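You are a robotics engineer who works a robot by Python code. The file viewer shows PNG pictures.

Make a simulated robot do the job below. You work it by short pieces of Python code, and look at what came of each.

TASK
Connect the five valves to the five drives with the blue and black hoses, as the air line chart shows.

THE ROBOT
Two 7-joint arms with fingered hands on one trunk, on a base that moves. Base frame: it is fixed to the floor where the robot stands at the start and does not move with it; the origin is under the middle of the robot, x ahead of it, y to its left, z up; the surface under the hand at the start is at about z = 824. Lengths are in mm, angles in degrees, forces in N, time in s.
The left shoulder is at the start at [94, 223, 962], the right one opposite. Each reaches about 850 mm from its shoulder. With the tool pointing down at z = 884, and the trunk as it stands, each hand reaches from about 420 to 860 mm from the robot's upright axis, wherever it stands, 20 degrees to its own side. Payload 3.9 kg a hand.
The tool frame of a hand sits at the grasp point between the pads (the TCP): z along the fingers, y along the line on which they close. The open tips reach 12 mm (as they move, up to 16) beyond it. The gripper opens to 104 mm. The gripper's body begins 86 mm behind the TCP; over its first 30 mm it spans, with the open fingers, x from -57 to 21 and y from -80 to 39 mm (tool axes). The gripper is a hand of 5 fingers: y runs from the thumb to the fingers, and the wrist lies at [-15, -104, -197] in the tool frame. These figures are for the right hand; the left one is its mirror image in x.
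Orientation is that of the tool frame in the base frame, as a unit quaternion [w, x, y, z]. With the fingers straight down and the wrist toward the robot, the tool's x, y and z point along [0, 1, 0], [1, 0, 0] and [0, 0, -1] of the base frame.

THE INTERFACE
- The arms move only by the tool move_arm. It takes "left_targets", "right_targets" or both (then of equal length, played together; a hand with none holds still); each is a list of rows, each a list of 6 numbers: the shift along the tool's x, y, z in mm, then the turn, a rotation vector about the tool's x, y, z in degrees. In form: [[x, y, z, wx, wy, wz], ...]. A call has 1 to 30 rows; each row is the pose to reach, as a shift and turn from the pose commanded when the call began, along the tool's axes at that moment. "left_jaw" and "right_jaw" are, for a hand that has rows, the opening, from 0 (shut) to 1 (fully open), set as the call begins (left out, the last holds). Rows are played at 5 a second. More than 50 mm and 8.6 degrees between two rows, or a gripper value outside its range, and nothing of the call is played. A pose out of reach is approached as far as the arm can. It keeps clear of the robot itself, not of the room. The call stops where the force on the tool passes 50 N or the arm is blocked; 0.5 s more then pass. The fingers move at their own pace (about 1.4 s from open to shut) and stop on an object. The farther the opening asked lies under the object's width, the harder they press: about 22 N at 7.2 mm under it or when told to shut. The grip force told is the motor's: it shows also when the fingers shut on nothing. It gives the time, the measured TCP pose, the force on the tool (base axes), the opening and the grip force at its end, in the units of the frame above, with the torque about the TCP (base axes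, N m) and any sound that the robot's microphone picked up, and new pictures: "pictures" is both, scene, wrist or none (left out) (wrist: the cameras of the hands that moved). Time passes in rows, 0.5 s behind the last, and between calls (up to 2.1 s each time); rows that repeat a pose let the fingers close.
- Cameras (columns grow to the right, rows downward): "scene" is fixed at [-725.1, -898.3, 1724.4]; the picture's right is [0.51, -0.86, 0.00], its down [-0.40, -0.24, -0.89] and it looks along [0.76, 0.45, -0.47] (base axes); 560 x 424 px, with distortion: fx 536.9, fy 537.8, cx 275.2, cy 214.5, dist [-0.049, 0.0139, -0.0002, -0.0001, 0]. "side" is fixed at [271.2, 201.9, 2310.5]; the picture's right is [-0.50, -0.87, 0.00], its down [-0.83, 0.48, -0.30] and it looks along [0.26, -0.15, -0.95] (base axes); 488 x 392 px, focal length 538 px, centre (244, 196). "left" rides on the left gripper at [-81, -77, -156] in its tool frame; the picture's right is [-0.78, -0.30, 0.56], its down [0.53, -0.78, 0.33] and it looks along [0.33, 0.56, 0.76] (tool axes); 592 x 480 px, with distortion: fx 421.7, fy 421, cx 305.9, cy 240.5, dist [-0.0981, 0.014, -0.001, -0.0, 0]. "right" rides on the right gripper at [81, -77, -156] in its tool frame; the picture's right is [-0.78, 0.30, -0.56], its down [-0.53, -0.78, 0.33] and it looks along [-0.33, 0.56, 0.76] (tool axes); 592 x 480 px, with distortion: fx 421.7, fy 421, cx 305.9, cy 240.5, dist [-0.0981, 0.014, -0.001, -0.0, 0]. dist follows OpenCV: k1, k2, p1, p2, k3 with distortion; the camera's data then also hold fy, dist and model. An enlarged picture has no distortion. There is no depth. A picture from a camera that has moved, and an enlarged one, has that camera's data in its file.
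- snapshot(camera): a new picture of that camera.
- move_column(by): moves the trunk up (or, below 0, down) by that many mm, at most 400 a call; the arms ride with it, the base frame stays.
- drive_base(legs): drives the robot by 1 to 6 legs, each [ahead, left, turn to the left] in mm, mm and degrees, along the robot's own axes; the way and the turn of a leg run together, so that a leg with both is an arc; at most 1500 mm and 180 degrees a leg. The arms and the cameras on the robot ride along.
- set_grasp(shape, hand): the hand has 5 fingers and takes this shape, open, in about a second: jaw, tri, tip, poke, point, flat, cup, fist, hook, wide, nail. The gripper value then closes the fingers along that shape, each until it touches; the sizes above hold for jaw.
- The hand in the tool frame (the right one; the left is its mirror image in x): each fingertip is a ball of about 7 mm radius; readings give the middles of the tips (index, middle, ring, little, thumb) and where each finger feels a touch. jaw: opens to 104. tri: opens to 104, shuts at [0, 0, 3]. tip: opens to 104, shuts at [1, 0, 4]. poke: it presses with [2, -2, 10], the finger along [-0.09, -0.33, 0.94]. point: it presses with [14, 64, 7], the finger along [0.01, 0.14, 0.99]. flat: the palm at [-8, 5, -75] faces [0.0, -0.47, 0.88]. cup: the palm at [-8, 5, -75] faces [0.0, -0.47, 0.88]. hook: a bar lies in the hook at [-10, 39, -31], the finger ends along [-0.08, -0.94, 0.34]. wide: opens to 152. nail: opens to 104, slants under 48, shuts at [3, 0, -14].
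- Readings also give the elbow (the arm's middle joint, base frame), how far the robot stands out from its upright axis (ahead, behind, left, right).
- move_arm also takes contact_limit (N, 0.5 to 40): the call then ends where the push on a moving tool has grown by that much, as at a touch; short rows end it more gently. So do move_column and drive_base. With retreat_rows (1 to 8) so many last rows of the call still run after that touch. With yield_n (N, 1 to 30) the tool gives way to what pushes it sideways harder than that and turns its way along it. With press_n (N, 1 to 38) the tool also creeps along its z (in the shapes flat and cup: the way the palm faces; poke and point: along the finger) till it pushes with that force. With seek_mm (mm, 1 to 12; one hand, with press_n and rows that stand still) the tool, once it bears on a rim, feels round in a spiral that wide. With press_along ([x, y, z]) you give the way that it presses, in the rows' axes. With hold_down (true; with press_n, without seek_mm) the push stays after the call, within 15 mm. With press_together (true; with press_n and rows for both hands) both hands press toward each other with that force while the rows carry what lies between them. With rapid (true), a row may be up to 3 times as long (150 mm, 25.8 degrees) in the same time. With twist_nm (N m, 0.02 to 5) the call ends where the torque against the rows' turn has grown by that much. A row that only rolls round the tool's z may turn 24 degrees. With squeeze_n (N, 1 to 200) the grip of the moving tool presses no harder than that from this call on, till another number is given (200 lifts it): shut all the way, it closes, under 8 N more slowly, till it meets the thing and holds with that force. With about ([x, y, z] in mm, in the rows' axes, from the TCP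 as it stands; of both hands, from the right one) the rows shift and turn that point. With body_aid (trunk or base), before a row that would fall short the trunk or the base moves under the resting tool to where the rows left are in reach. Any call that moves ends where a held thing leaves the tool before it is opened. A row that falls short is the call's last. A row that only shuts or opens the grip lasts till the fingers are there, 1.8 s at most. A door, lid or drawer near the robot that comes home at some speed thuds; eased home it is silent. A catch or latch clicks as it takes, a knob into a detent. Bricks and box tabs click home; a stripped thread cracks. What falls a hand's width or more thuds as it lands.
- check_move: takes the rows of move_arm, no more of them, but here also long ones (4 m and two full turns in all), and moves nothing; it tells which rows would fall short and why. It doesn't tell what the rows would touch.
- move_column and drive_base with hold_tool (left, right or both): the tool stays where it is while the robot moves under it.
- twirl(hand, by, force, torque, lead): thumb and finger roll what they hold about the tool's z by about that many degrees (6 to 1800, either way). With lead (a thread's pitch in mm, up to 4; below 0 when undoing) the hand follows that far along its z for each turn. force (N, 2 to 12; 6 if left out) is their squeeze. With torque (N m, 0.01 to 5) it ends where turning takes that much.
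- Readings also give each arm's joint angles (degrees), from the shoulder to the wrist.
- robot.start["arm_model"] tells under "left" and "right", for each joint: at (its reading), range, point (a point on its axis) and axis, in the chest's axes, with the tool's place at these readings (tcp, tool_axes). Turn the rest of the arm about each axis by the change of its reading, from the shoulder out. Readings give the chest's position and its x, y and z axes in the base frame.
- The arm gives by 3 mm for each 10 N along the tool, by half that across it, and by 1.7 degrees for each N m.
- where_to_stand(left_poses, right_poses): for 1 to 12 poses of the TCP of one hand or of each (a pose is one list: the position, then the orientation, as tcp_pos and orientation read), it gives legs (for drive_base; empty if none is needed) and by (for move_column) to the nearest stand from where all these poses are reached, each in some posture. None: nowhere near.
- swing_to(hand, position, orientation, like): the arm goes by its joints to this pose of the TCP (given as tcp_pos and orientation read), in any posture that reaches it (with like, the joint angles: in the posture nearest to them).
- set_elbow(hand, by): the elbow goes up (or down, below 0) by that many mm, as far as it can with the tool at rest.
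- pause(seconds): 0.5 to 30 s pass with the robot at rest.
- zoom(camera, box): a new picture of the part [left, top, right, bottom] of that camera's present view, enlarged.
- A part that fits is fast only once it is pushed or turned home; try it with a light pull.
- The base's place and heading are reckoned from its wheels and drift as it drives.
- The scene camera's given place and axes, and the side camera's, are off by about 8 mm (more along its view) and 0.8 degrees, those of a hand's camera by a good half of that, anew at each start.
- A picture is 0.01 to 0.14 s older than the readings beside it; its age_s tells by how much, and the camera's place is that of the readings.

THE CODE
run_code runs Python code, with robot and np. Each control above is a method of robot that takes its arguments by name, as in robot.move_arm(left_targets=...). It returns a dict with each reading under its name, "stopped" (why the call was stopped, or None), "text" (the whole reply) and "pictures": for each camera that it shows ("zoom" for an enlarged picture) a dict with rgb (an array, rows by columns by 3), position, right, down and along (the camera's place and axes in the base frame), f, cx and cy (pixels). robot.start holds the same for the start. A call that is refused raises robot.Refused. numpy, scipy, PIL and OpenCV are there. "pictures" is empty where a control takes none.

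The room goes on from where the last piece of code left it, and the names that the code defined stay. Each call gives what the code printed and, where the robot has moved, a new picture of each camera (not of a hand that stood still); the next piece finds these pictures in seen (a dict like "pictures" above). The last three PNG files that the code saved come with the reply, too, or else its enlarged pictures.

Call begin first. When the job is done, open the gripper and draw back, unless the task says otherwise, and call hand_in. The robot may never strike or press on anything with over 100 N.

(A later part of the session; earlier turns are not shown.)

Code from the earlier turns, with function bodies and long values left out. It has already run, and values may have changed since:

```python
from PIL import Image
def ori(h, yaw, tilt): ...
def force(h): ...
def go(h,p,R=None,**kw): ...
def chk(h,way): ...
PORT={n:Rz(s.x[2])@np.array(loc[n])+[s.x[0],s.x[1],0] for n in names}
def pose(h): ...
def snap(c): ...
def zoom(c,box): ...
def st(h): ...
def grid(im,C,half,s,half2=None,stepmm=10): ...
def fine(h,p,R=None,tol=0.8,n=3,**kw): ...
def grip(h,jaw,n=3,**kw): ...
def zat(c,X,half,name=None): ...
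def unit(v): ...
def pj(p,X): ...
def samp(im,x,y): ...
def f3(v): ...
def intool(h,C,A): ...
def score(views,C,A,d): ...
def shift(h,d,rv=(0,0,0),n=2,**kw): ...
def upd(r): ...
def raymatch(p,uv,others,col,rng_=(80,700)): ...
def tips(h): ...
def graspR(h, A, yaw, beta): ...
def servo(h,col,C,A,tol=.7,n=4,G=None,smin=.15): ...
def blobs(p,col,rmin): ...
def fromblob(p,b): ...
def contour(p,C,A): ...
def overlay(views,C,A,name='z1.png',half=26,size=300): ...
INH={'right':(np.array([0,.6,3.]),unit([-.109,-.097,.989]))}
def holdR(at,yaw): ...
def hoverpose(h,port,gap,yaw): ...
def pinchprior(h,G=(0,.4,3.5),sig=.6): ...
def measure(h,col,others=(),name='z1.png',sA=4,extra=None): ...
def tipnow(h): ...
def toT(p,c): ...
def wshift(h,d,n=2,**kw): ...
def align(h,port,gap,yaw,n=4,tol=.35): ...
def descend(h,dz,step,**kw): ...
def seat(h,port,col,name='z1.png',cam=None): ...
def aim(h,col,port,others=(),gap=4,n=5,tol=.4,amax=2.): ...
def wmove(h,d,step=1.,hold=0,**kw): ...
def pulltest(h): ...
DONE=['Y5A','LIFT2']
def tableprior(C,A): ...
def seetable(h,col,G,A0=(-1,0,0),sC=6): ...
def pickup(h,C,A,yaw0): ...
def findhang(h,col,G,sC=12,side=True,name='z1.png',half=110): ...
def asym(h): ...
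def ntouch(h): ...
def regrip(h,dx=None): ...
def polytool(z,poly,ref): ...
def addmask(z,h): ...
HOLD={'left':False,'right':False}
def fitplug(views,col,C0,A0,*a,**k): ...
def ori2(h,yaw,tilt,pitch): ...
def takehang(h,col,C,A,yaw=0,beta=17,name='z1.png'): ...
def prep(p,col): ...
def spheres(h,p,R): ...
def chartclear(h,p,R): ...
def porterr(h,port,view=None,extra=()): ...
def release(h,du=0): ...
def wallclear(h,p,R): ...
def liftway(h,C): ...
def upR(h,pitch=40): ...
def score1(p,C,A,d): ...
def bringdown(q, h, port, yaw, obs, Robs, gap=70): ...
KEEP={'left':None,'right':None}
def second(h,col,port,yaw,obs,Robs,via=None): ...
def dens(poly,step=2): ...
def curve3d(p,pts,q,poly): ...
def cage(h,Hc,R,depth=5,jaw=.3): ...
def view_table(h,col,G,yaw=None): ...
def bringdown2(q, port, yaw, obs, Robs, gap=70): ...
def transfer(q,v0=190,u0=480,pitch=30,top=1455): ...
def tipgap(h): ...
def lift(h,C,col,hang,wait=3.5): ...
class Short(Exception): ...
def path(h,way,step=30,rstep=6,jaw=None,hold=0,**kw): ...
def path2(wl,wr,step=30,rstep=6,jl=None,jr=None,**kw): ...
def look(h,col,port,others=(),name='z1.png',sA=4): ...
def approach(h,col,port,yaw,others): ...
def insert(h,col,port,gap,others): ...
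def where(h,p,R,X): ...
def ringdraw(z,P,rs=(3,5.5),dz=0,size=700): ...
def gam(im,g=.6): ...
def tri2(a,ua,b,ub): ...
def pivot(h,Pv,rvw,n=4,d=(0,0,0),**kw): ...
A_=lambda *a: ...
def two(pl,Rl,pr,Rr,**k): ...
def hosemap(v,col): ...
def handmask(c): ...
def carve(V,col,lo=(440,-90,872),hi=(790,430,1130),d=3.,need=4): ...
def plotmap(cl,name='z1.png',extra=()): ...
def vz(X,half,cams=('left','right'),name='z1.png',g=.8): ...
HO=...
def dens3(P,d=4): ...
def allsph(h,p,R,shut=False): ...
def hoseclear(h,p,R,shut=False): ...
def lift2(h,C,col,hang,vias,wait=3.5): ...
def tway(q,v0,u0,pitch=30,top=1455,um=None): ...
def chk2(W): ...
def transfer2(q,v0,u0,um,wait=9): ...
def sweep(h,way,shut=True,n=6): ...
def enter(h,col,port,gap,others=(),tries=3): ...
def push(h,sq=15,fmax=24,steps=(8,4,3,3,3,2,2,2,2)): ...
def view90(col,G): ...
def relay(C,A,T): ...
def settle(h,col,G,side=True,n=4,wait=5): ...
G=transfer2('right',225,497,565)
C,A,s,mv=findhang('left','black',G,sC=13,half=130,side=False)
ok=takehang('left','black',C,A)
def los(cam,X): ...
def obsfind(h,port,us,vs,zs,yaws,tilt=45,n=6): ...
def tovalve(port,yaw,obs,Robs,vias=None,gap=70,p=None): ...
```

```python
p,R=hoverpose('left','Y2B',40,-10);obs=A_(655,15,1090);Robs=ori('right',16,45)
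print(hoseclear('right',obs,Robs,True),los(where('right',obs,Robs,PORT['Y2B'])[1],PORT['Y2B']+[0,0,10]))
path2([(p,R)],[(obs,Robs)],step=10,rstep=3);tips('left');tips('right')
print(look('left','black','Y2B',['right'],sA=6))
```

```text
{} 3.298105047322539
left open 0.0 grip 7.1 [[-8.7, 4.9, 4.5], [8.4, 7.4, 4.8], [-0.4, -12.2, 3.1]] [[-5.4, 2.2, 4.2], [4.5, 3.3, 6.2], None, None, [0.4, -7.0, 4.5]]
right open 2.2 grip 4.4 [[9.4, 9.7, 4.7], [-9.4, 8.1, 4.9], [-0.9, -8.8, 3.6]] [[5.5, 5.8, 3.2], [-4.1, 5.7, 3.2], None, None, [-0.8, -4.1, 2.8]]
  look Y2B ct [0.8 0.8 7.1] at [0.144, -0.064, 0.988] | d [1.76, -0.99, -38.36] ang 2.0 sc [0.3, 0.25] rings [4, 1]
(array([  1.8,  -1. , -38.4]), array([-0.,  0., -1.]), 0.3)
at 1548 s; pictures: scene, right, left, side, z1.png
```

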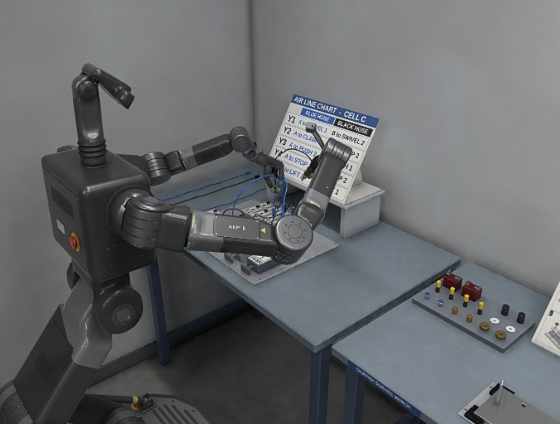

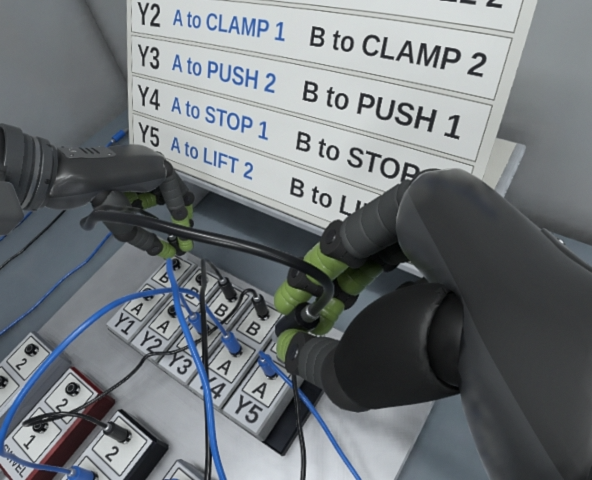

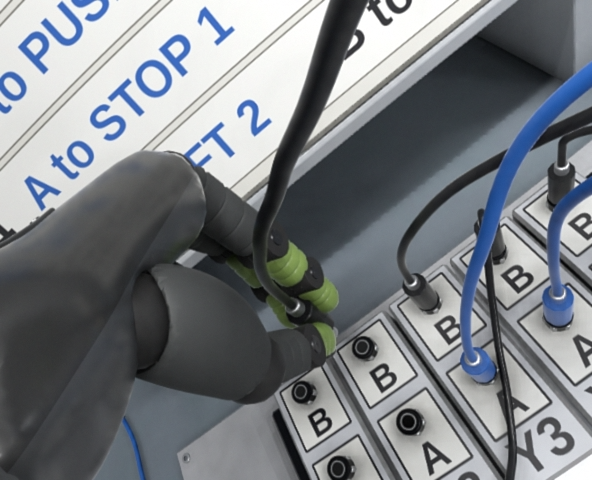

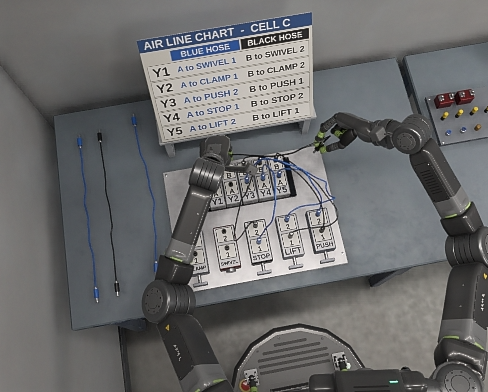

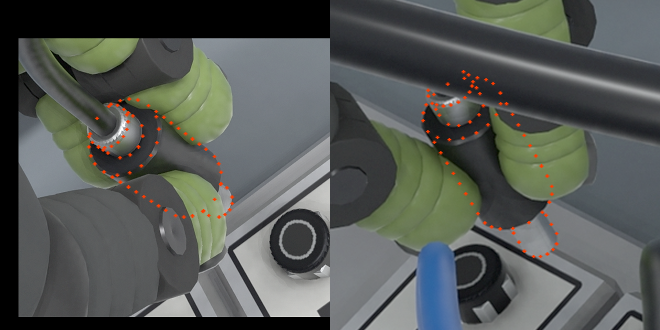

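```python
p,R=hoverpose('left','Y2B',13,-10);obs=A_(660,55,1090);Robs=ori('right',16,45)
print(hoseclear('right',obs,Robs,True),los(where('right',obs,Robs,PORT['Y2B'])[1],PORT['Y2B']+[0,0,10]),chartclear('left',p-[0,0,26],R))
path2([(p,R)],[(obs,Robs)],step=8,rstep=3);tips('left');tips('right')
print(look('left','black','Y2B',['right'],sA=5))
```

```text
{} 9.765941254243568 30.046190830157684
left open 0.0 grip 7.7 [[-8.7, 4.9, 4.5], [8.4, 7.4, 4.8], [-0.4, -12.2, 3.1]] [[-6.2, 2.1, 3.6], [4.5, 2.7, 6.0], None, None, [0.2, -7.1, 3.9]]
right open 2.2 grip 5.1 [[9.4, 9.7, 4.7], [-9.4, 8.1, 4.9], [-0.9, -8.8, 3.6]] [[5.2, 5.9, 3.6], [-4.9, 5.7, 3.3], None, None, [-0.8, -3.7, 2.6]]
  look Y2B ct [0.6 0.4 6.7] at [0.145, -0.056, 0.988] | d [2.46, -0.31, -17.32] ang 1.0 sc [0.3, 0.13] rings [3, 5]
(array([  2.5,  -0.3, -17.3]), array([ 0., -0., -1.]), 0.3)
at 1550 s; pictures: scene, right, left, side, z1.png
```

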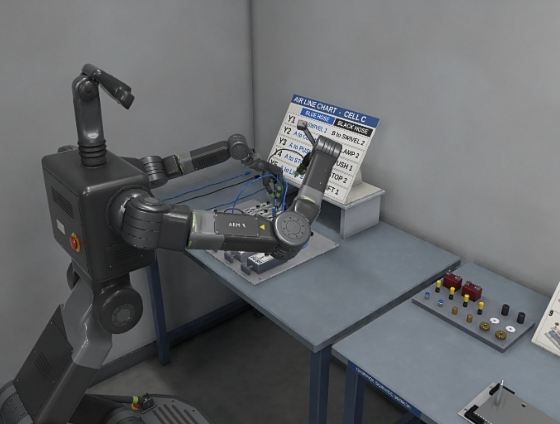

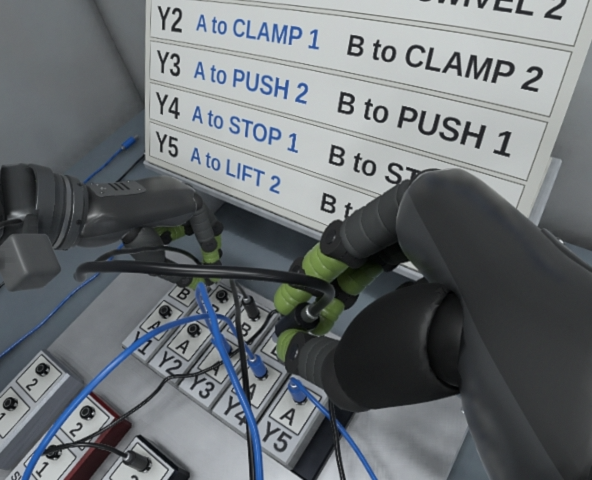

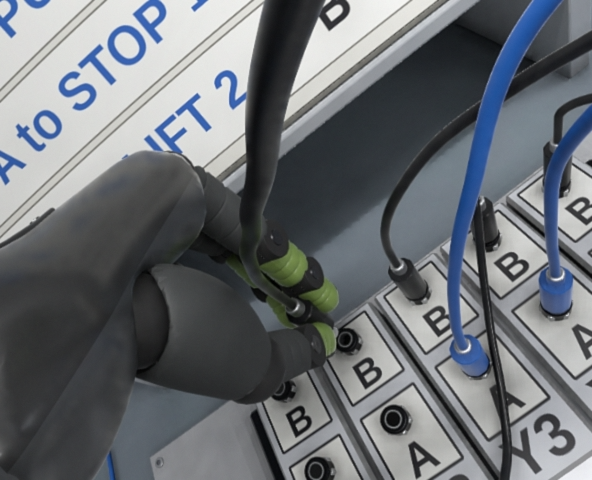

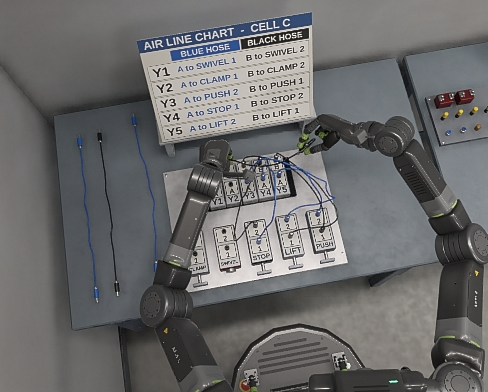

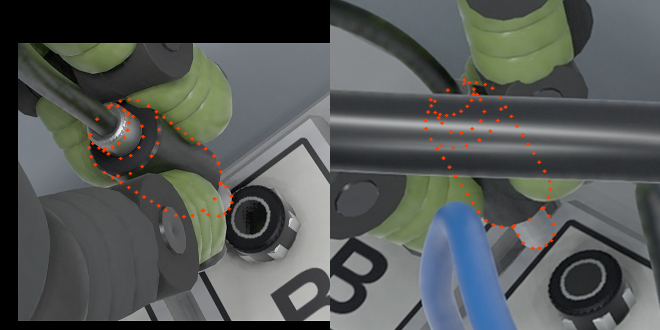

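```python
go('right',[660,48,1105],ori('right',16,45),step=8)
KEEP['left']=INH['left']
ok,gap=aim('left','black','Y2B',['right']);print(ok,gap);tips('left')
vs=vz(PORT['Y2B']+[0,0,6],24,name='z2.png',g=.6)
```

```text
look Y2B ct [0.6 1.1 6.5] at [0.147, -0.068, 0.987] | d [2.25, -0.01, -17.29] ang 0.3 sc [0.3, 0.27] rings [3, 7]
  look Y2B ct [0.5 1.1 6.4] at [0.145, -0.066, 0.987] | d [-0.21, -0.69, -1.49] ang 0.4 sc [0.31, 0.23] rings [1, 5]
  look Y2B ct [0.6 1.1 6.4] at [0.129, -0.064, 0.99] | d [-0.03, 0.06, -3.48] ang 1.0 sc [0.33, 0.2] rings [1, 5]
True 3.4765275652345053
left open 0.0 grip 7.1 [[-9.1, 4.7, 4.4], [8.2, 8.2, 4.5], [-0.4, -12.2, 3.1]] [[-6.0, 1.8, 3.9], [4.6, 4.1, 6.3], None, None, [0.0, -6.1, 3.3]]
at 1552 s; pictures: scene, right, left, side, z1.png, z2.png
```

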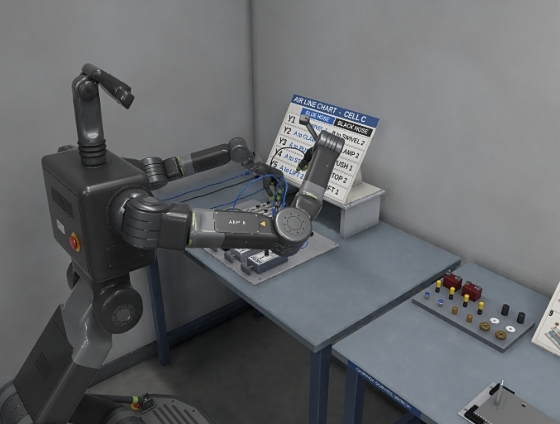

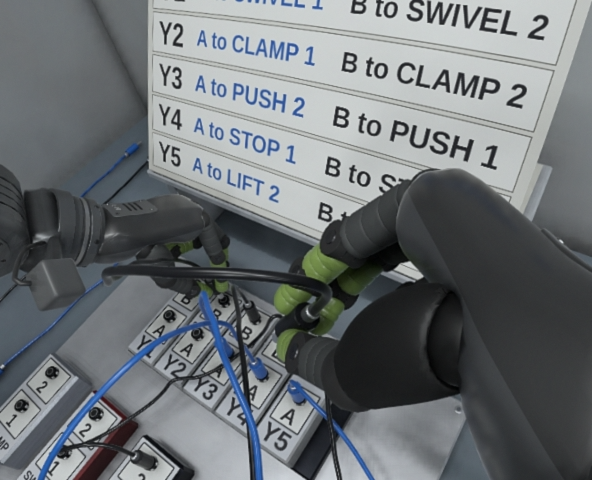

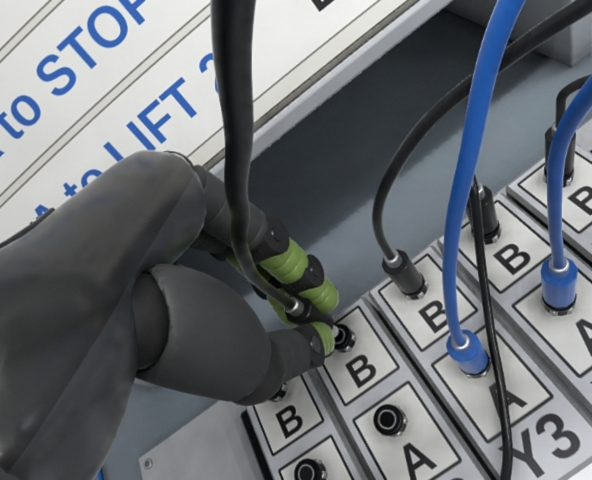

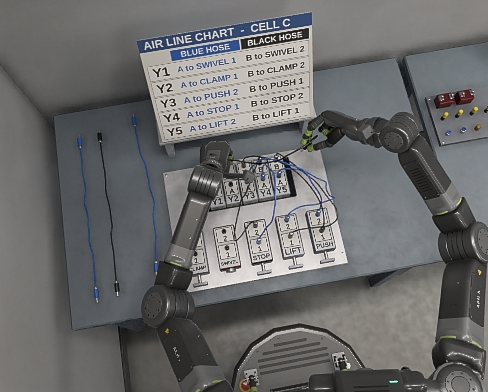

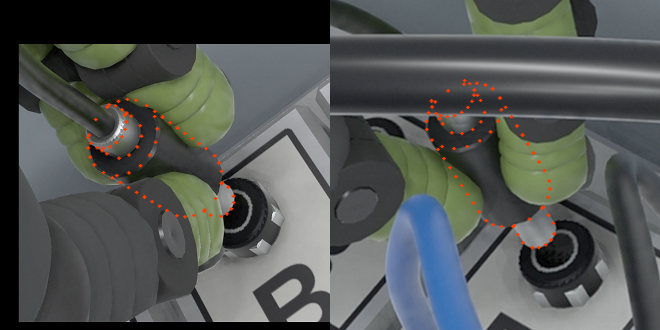

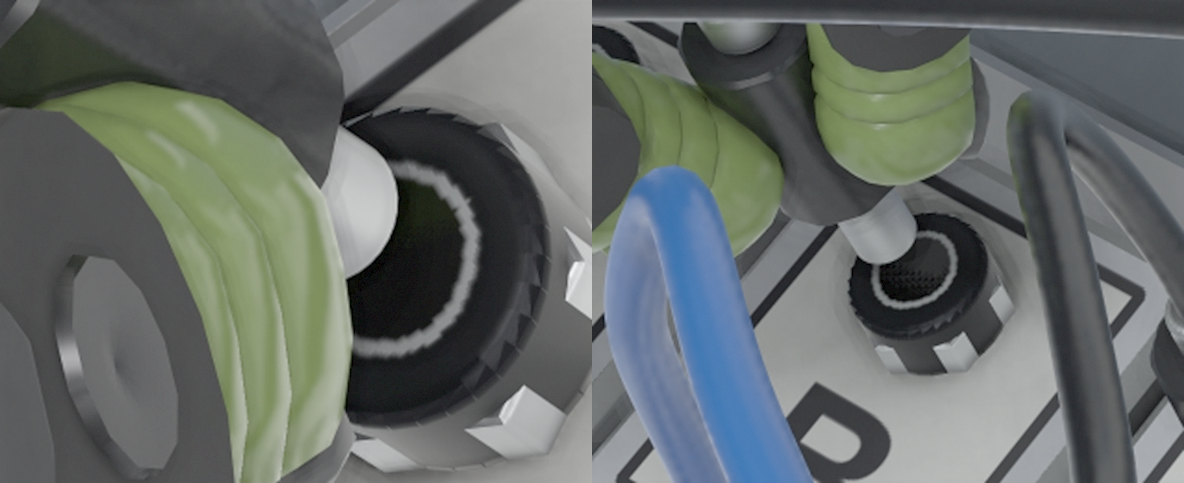

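```python
def insert2(h,col,port,gap,others):
    ok=enter(h,col,port,gap,others);KEEP[h]=None
    if not ok: return False
    z0=pose(h)[0][2]
    for i in range(4):
        if force(h)[2]>5.5: break
        F=force(h);lat=np.clip(F[:2]*.2,-.6,.6)*(np.hypot(*F[:2])>1.5)
        r=wmove(h,[lat[0],lat[1],-2.5],1.25);print('   sink',round(z0-pose(h)[0][2],1),force(h),r['heard'])
    if z0-pose(h)[0][2]<1.2: print('did not sink');return False
    if not push(h,steps=(4,3,3,3,2,2,2,2)): return False
    DONE.append(port);return pulltest(h)
ok=insert2('left','black','Y2B',gap,['right']);print(ok,DONE[-2:]);tips('left');tips('right')
```

```text
enter: went 4.1 F [ 0.2  1.1 -0.2] 
  look Y2B ct [0.5 1.1 6.5] at [0.129, -0.07, 0.989] | d [-0.76, 0.68, 4.39] ang 1.0 sc [0.3, 0.08] rings [1, 4]
   sink 1.5 [1.1 1.4 1.9] []
   sink 3.1 [0.7 1.3 3.6] []
   sink 3.1 [0.6 1.7 4.8] []
   sink 6.1 [-0.5  0.   3.9] []
   push 4 went 3.1 F [-3.5  1.7  9.5] grip 15.0 0.0 [] 
   push 7 went 3.5 F [-4.5  1.3 11.2] grip 14.4 0.0 [] 
   push 10 went 3.4 F [-5.7  1.6 14.8] grip 14.8 0.0 [] 
   push 13 went 4.2 F [-4.1  2.6 18.4] grip 15.1 0.0 [] 
   push 15 went 9.5 F [-2.6  1.  13.7] grip 14.8 0.0 ['heard: snap'] 
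   pull -3.4 rose 1.2 []
True ['PUSH2', 'Y2B']
left open 0.0 grip 14.9 [[-7.9, 0.6, 3.0], [10.8, 6.2, 5.0], [-3.3, -5.8, 2.2]] [[-5.7, 3.0, -0.2], [6.7, 4.4, 6.9], None, None, [-2.3, -2.3, 2.6]]
right open 2.2 grip 5.1 [[9.4, 9.7, 4.7], [-9.4, 8.1, 4.9], [-0.9, -8.8, 3.6]] [[4.3, 5.9, 4.5], [-5.5, 5.3, 3.8], None, None, [0.5, -4.3, 1.9]]
at 1566 s; pictures: scene, left, side, z1.png
```

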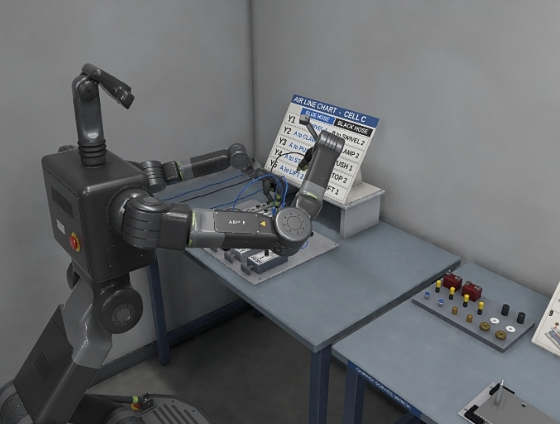

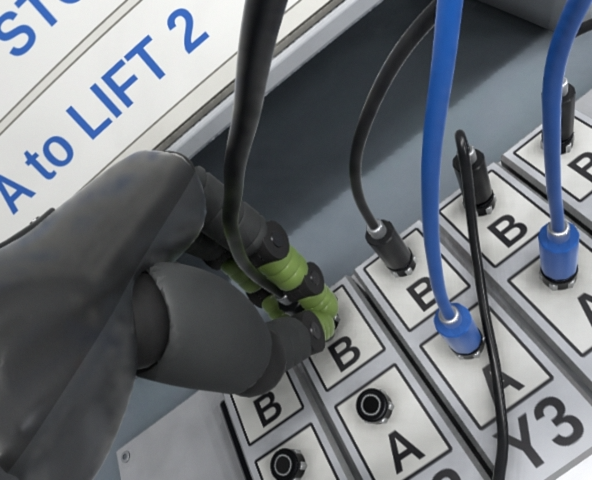

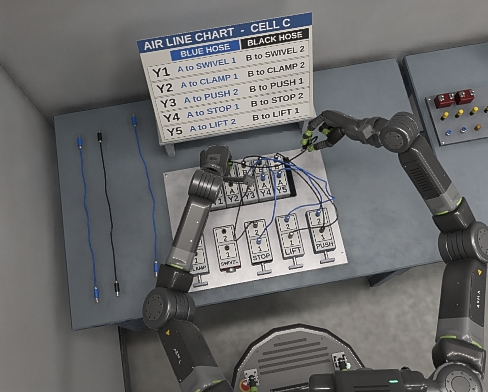

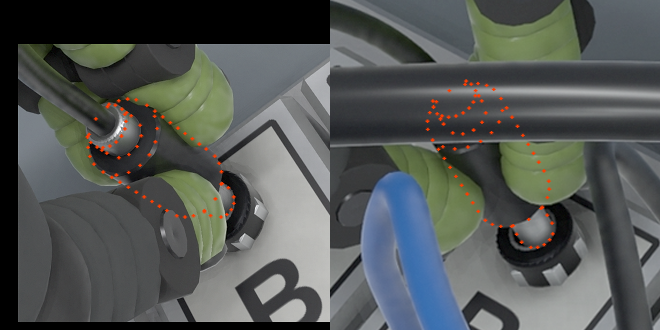

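```python
grip('left',.3,n=4);HOLD['left']=False;p,R=pose('left')
path('left',[(p+[3,22,10],R),(p+[-15,62,55],R)],step=8,contact_limit=6);st('left')
seat('left','Y2B','black',name='z1.png')
go('left',[640,370,1000],ori('left',-10,25),step=15);tips('right')
c,a,s,vs=measure('right','black',name='z2.png',sA=7);print(asym('right'))
for yaw in (-30,-15,0,15):
    for gap in (70,-12):
        p,R=hoverpose('right','CLAMP2',gap,yaw);print('R',yaw,gap,hoseclear('right',p,R,True),chk('right',[(A_(540,170,1130),ori('right',0,30)),(p,R)])[:60].split('\n')[0])
for o,yw,t in [((560,490,1000),0,35),((570,480,990),-10,35),((560,500,980),10,40),((590,490,1000),-20,30)]:
    R=ori('left',yw,t);print(o,yw,t,where('left',A_(*o),R,PORT['CLAMP2']+[0,0,10]),where('left',A_(*o),R,PORT['CLAMP2']+[0,0,90])[0],round(wallclear('left',o,R)),chk('left',[(A_(*o),R)])[:22])
```

```text
left [702.3 307.3 948.7] F [-0.6  0.3  0. ] open 32.2 grip 0.1 q [63.8, 29.2, -44.3, 72.5, 50.5, -67.1, 19.6] elb [ 327.1  490.2 1049.6]
  seat Y2B gap -2.69 tilt [-0.083, -0.012, -0.996] score 0.44 rings 3
right open 2.2 grip 4.7 [[9.4, 9.7, 4.7], [-9.4, 8.1, 4.9], [-0.9, -8.8, 3.6]] [[5.1, 5.9, 4.9], [-4.4, 5.1, 3.2], None, None, [0.1, -3.8, 2.6]]
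  in hand [0.2 0.4 5.9] [-0.122, -0.18, 0.976] tip [-2.9 -4.2 30.8] [0.3]
1.5999999999999996
R -30 70 {} right hand would fall short: row 2 (row 2: joint 2 at its en
R -30 -12 {} right hand would fall short: row 2 (row 2: joint 2 at its en
R -15 70 {} right hand would fall short: row 2 (row 2: joint 2 at its en
R -15 -12 {} right hand would fall short: row 2 (row 2: joint 2 at its en
R 0 70 {} every row is in reach
R 0 -12 {} every row is in reach
R 15 70 {} every row is in reach
R 15 -12 {} every row is in reach
(560, 490, 1000) 0 35 ([476.0, 364.0], array([ 483. ,  510.7, 1169.8])) [522.0, 314.0] 80 every row is in reach

(570, 480, 990) -10 35 ([464.0, 350.0], array([ 497.7,  513.7, 1159.8])) [509.0, 294.0] 74 every row is in reach

(560, 500, 980) 10 40 ([493.0, 393.0], array([ 478. ,  521.5, 1147.3])) [562.0, 343.0] 77 every row is in reach

(590, 490, 1000) -20 30 ([495.0, 333.0], array([ 519.6,  521.8, 1170.9])) [536.0, 278.0] 65 every row is in reach
at 1575 s; pictures: scene, left, side, z1.png, z2.png
```

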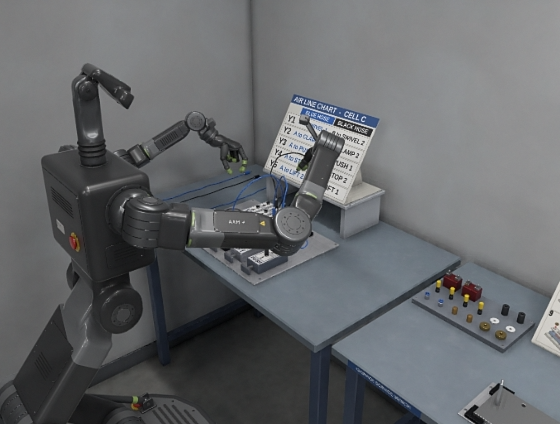

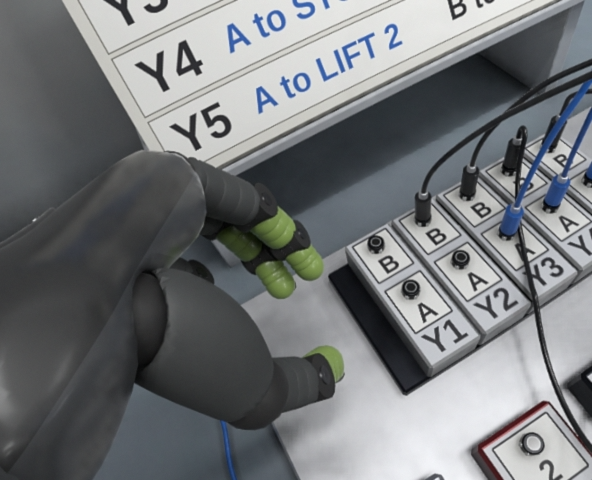

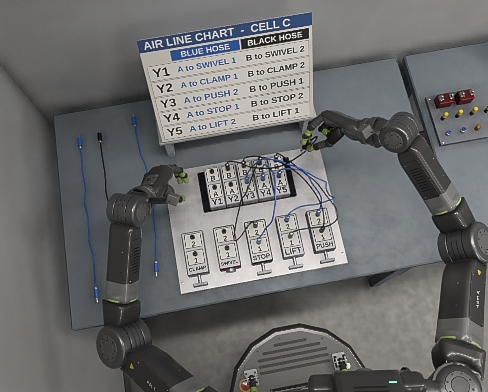

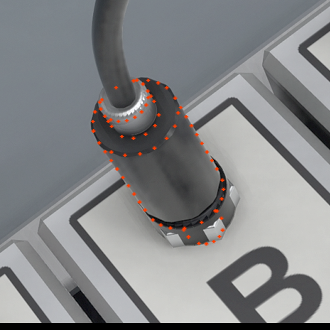

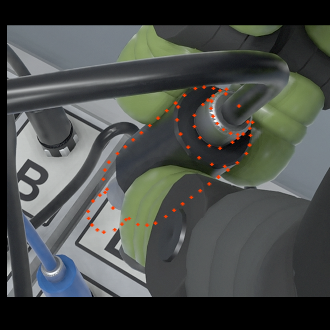

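```python
INH['right']=(A_(.2,.8,4.5),unit([-.15,-.06,1]))
def todrive(port,yaw,obs,Robs,vias,lv,gap=70,p=None):
    ph,R=hoverpose('right',port,gap,yaw);p=ph if p is None else np.array(p,float);obs=np.array(obs,float)
    W={'right':[(A_(*vias[0]),ori('right',8,35)),(A_(*vias[1]),ori('right',yaw,20)),(p+[-5,-10,40],R),(p,R)],
       'left':[(A_(*lv),Robs),(obs,Robs),(obs,Robs),(obs,Robs)]}
    print(sweep('left',W['left'],False),sweep('right',W['right']))
    assert min(wallclear('left',*w) for w in W['left'])>40 and min(chartclear(h,*w) for h in W for w in W[h])>15
    path2(W['left'],W['right'],step=15,rstep=4,jl=.3);tips('right');st('right')
todrive('CLAMP2',5,[570,500,995],ori('left',-12,35),[(570,150,1135),(535,280,1085)],(610,470,1010))
KEEP['right']=None;print(look('right','black','CLAMP2',['left'],sA=8))
```

```text
{} {}
right open 2.2 grip 4.9 [[9.4, 9.7, 4.7], [-9.4, 8.1, 4.9], [-0.9, -8.8, 3.6]] [[5.5, 6.2, 4.7], [-4.4, 5.5, 4.0], None, None, [0.4, -3.4, 3.3]]
right [541.6 372.4 968.7] F [ 0.4  0.5 -0.4] open 2.2 grip 4.9 q [91.3, -18.5, -92.8, 63.6, 51.0, -73.0, 86.9] elb [ 367.7   17.2 1173. ]
  look CLAMP2 ct [-0.7  2.1  6.7] at [-0.197, -0.04, 0.98] | d [0.6, 2.25, -66.41] ang 3.3 sc [0.31, 0.37] rings [4, 3]
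(array([  0.6,   2.2, -66.4]), array([ 0. , -0.1, -1. ]), 0.37)
at 1583 s; pictures: scene, right, left, side, z1.png
```

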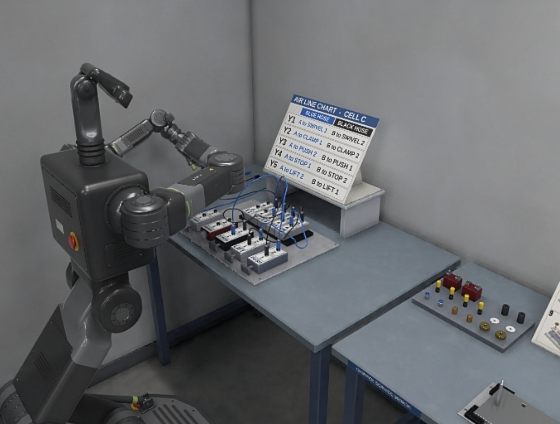

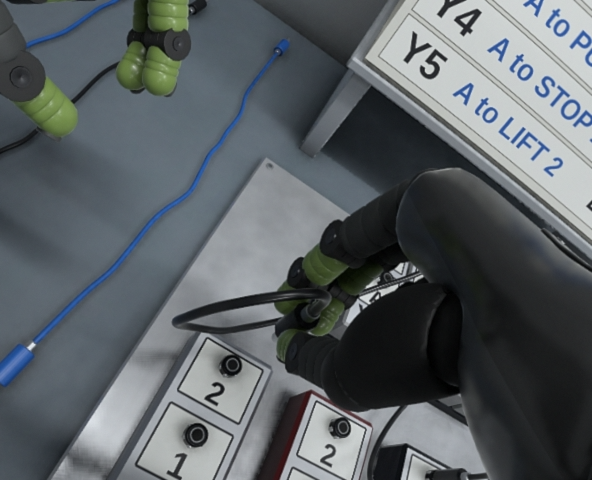

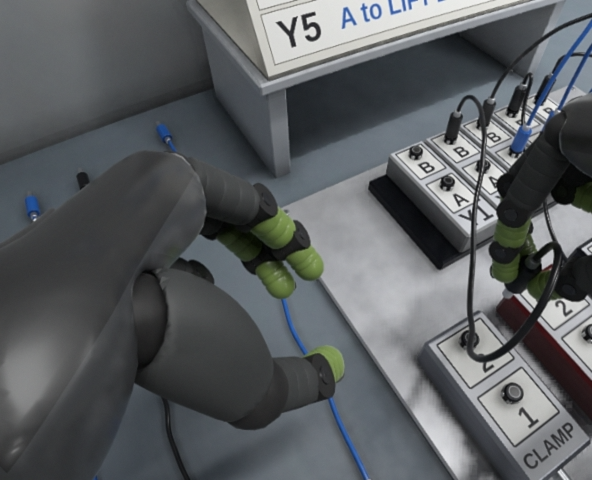

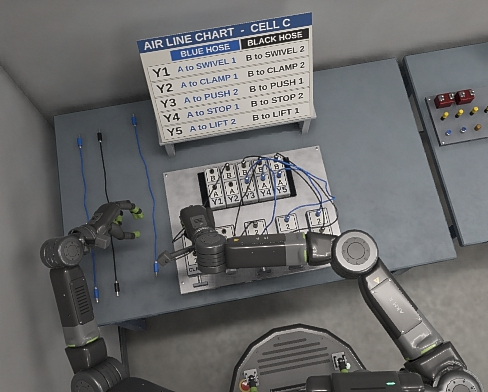

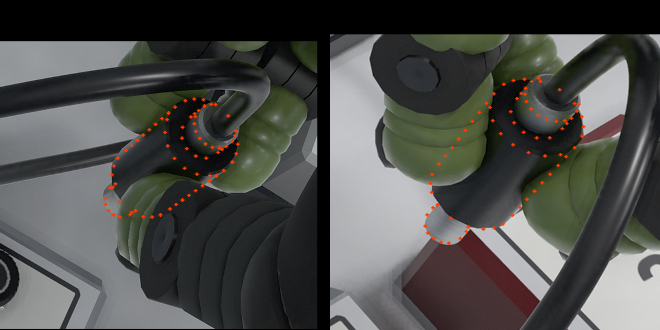

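```python
ok,gap=approach('right','black','CLAMP2',5,['left']);print(ok,gap);tips('right');st('right')
vs=vz(PORT['CLAMP2']+[0,0,6],24,name='z2.png',g=.6)
```

```text
look CLAMP2 ct [-0.8  2.2  7. ] at [-0.194, -0.041, 0.98] | d [0.52, 2.21, -66.11] ang 3.1 sc [0.31, 0.36] rings [4, 4]
  look CLAMP2 ct [-0.5  1.9  6.2] at [-0.202, -0.04, 0.979] | d [1.84, 1.04, -42.63] ang 0.5 sc [0.34, 0.31] rings [4, 5]
  chart 186
  look CLAMP2 ct [-0.5  1.9  6.2] at [-0.198, -0.04, 0.979] | d [1.28, -0.0, -13.17] ang 0.3 sc [0.32, 0.34] rings [2, 5]
  look CLAMP2 ct [-0.4  1.9  6.3] at [-0.193, -0.042, 0.98] | d [-0.36, -0.18, -4.16] ang 0.4 sc [0.32, 0.36] rings [2, 4]
True 4.158355068991
right open 2.2 grip 4.9 [[9.4, 9.7, 4.7], [-9.4, 8.1, 4.9], [-0.9, -8.8, 3.6]] [[4.8, 5.6, 3.9], [-5.2, 4.8, 3.8], None, None, [0.4, -3.7, 4.5]]
right [542.5 373.3 905.7] F [-0.3 -0.9  0.1] open 2.2 grip 4.9 q [82.2, -17.2, -93.4, 62.5, 43.4, -67.9, 88.6] elb [ 365.9   11.2 1120.8]
at 1587 s; pictures: scene, right, side, z1.png, z2.png
```

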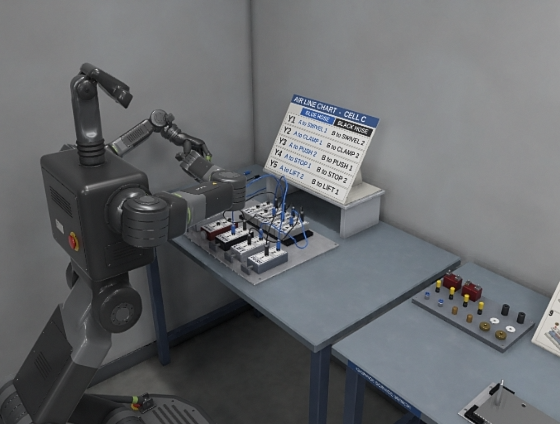

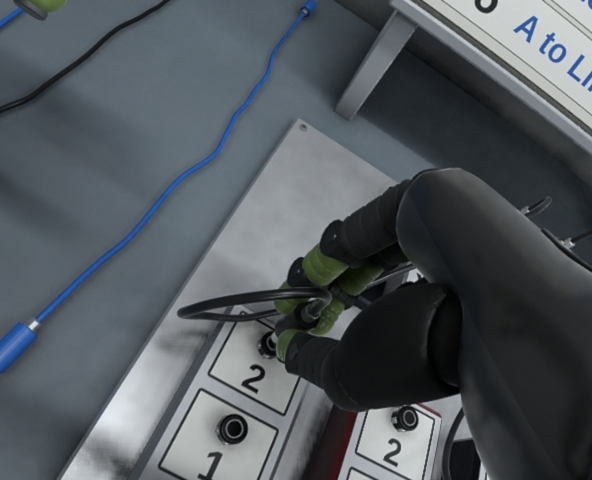

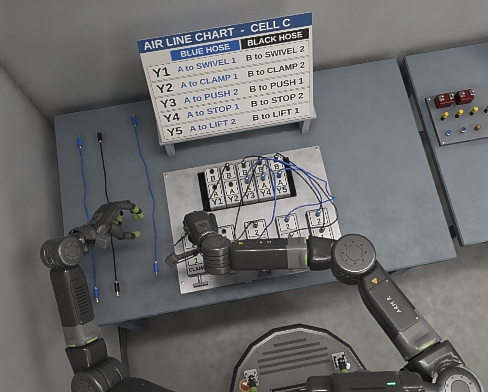

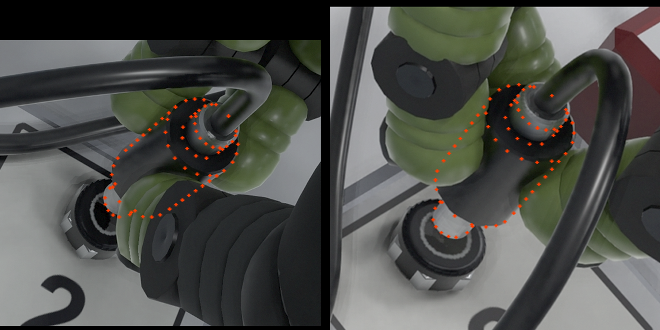

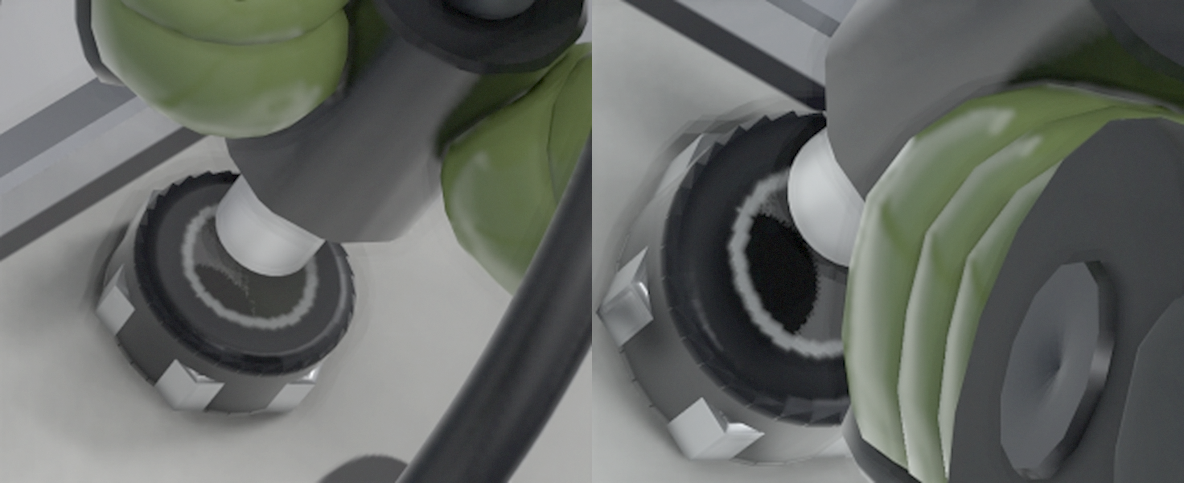

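```python
ok=insert2('right','black','CLAMP2',gap,['left']);print(ok,DONE[-2:]);tips('right')
Image.fromarray(snap('left')['rgb']).save('z2.png')
```

```text
enter: went 2.8 F [-0.2 -0.2 -0.3] stop
  look CLAMP2 ct [-0.5  1.9  6.4] at [-0.21, -0.066, 0.975] | d [-0.98, 0.15, 4.32] ang 1.6 sc [0.28, 0.21] rings [2, 3]
   sink 2.0 [-0.4 -0.9  3.2] []
   sink 2.2 [-0.3 -1.5  3.2] []
   sink 4.7 [-0.5 -1.1  5.5] []
   sink 5.4 [-1.  -1.   7.5] []
   push 4 went 1.0 F [-0.1 -1.2 12.4] grip 14.7 3.2 [] 
   push 7 went 3.3 F [ 0.4 -0.9 13.9] grip 14.9 3.2 [] 
   push 10 went 7.2 F [-0.8 -2.4 11.7] grip 14.8 3.1 ['heard: snap'] 
   pull -7.3 rose 0.4 []
True ['Y2B', 'CLAMP2']
right open 1.8 grip 15.5 [[10.1, 8.0, 3.6], [-8.4, 8.5, 3.7], [-0.8, -9.5, 3.0]] [[6.2, 6.4, 3.3], [-5.1, 6.2, 8.0], None, None, [-0.4, -4.1, 3.8]]
at 1598 s; pictures: scene, right, side, z1.png, z2.png
```

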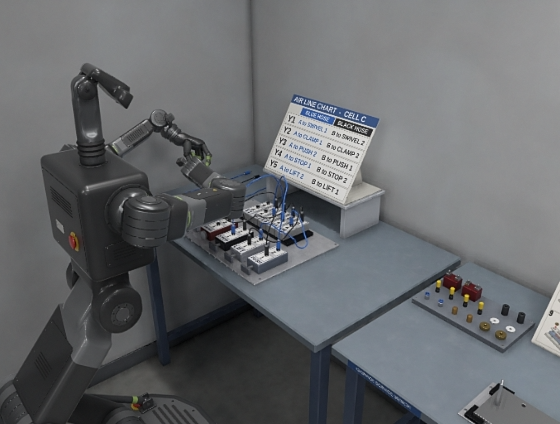

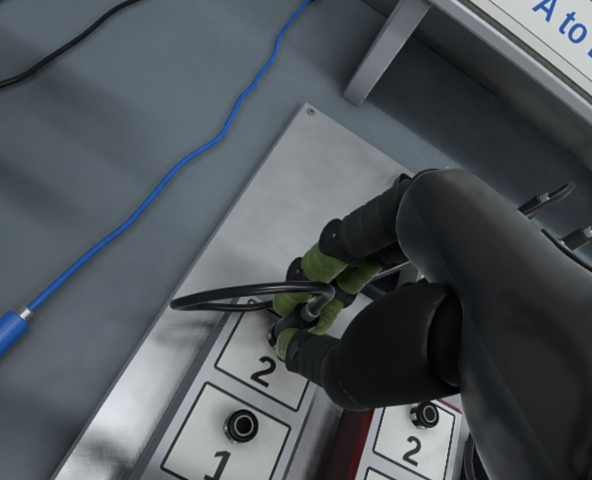

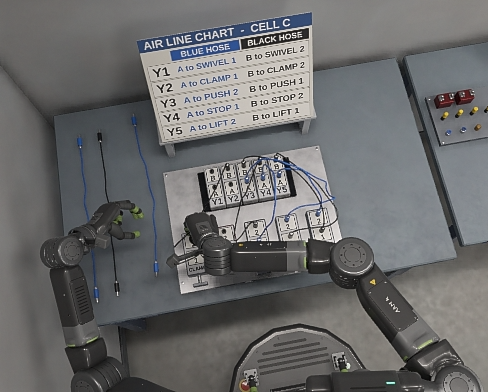

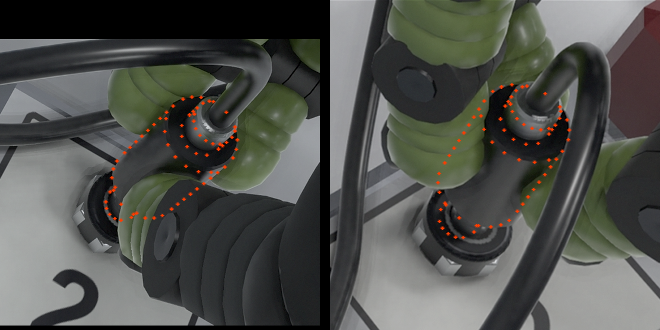

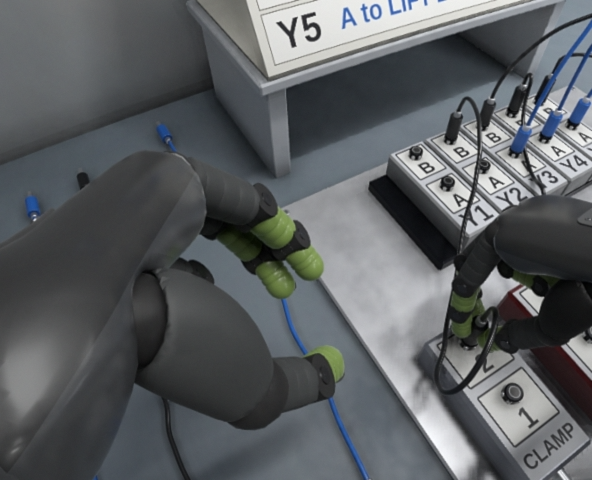

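```python
grip('right',.24,n=3);HOLD['right']=False;p,R=pose('right')
r=path('right',[(p+[0,-20,12],R),(p+[-15,-45,60],R),(p+[-40,-70,130],R)],step=8,contact_limit=5);st('right')
seat('right','CLAMP2','black',name='z1.png')
V=[snap('left'),snap('right')]
path2([(A_(640,470,1030),ori('left',-30,35))],[(A_(490,220,1080),ori('right',0,25))],step=20,jl=.3,jr=.3);V+=[snap('left'),snap('right')]
path2([(A_(520,440,1060),ori('left',-10,15))],[(A_(560,160,1140),ori('right',20,35))],step=20);V+=[snap('left'),snap('right')]
Image.fromarray(np.vstack([np.hstack([V[i]['rgb'] for i in (0,2,4)]),np.hstack([V[i]['rgb'] for i in (1,3,5)])])).save('z2.png')
CL={c:carve(V,c,lo=(440,140,872),hi=(790,440,1130),need=3) for c in('blue','black')};plotmap(CL,'z3.png')
```

```text
right [ 501.5  300.9 1019.2] F [-0.8  0.1 -0.4] open 23.3 grip 0.0 q [94.3, -2.8, -87.6, 89.6, 52.8, -81.0, 93.9] elb [ 388.4  -69.3 1192.2]
  seat CLAMP2 gap -0.95 tilt [-0.078, 0.014, -0.997] score 0.37 rings 4
at 1613 s; pictures: scene, right, left, side, z1.png, z2.png, z3.png
```

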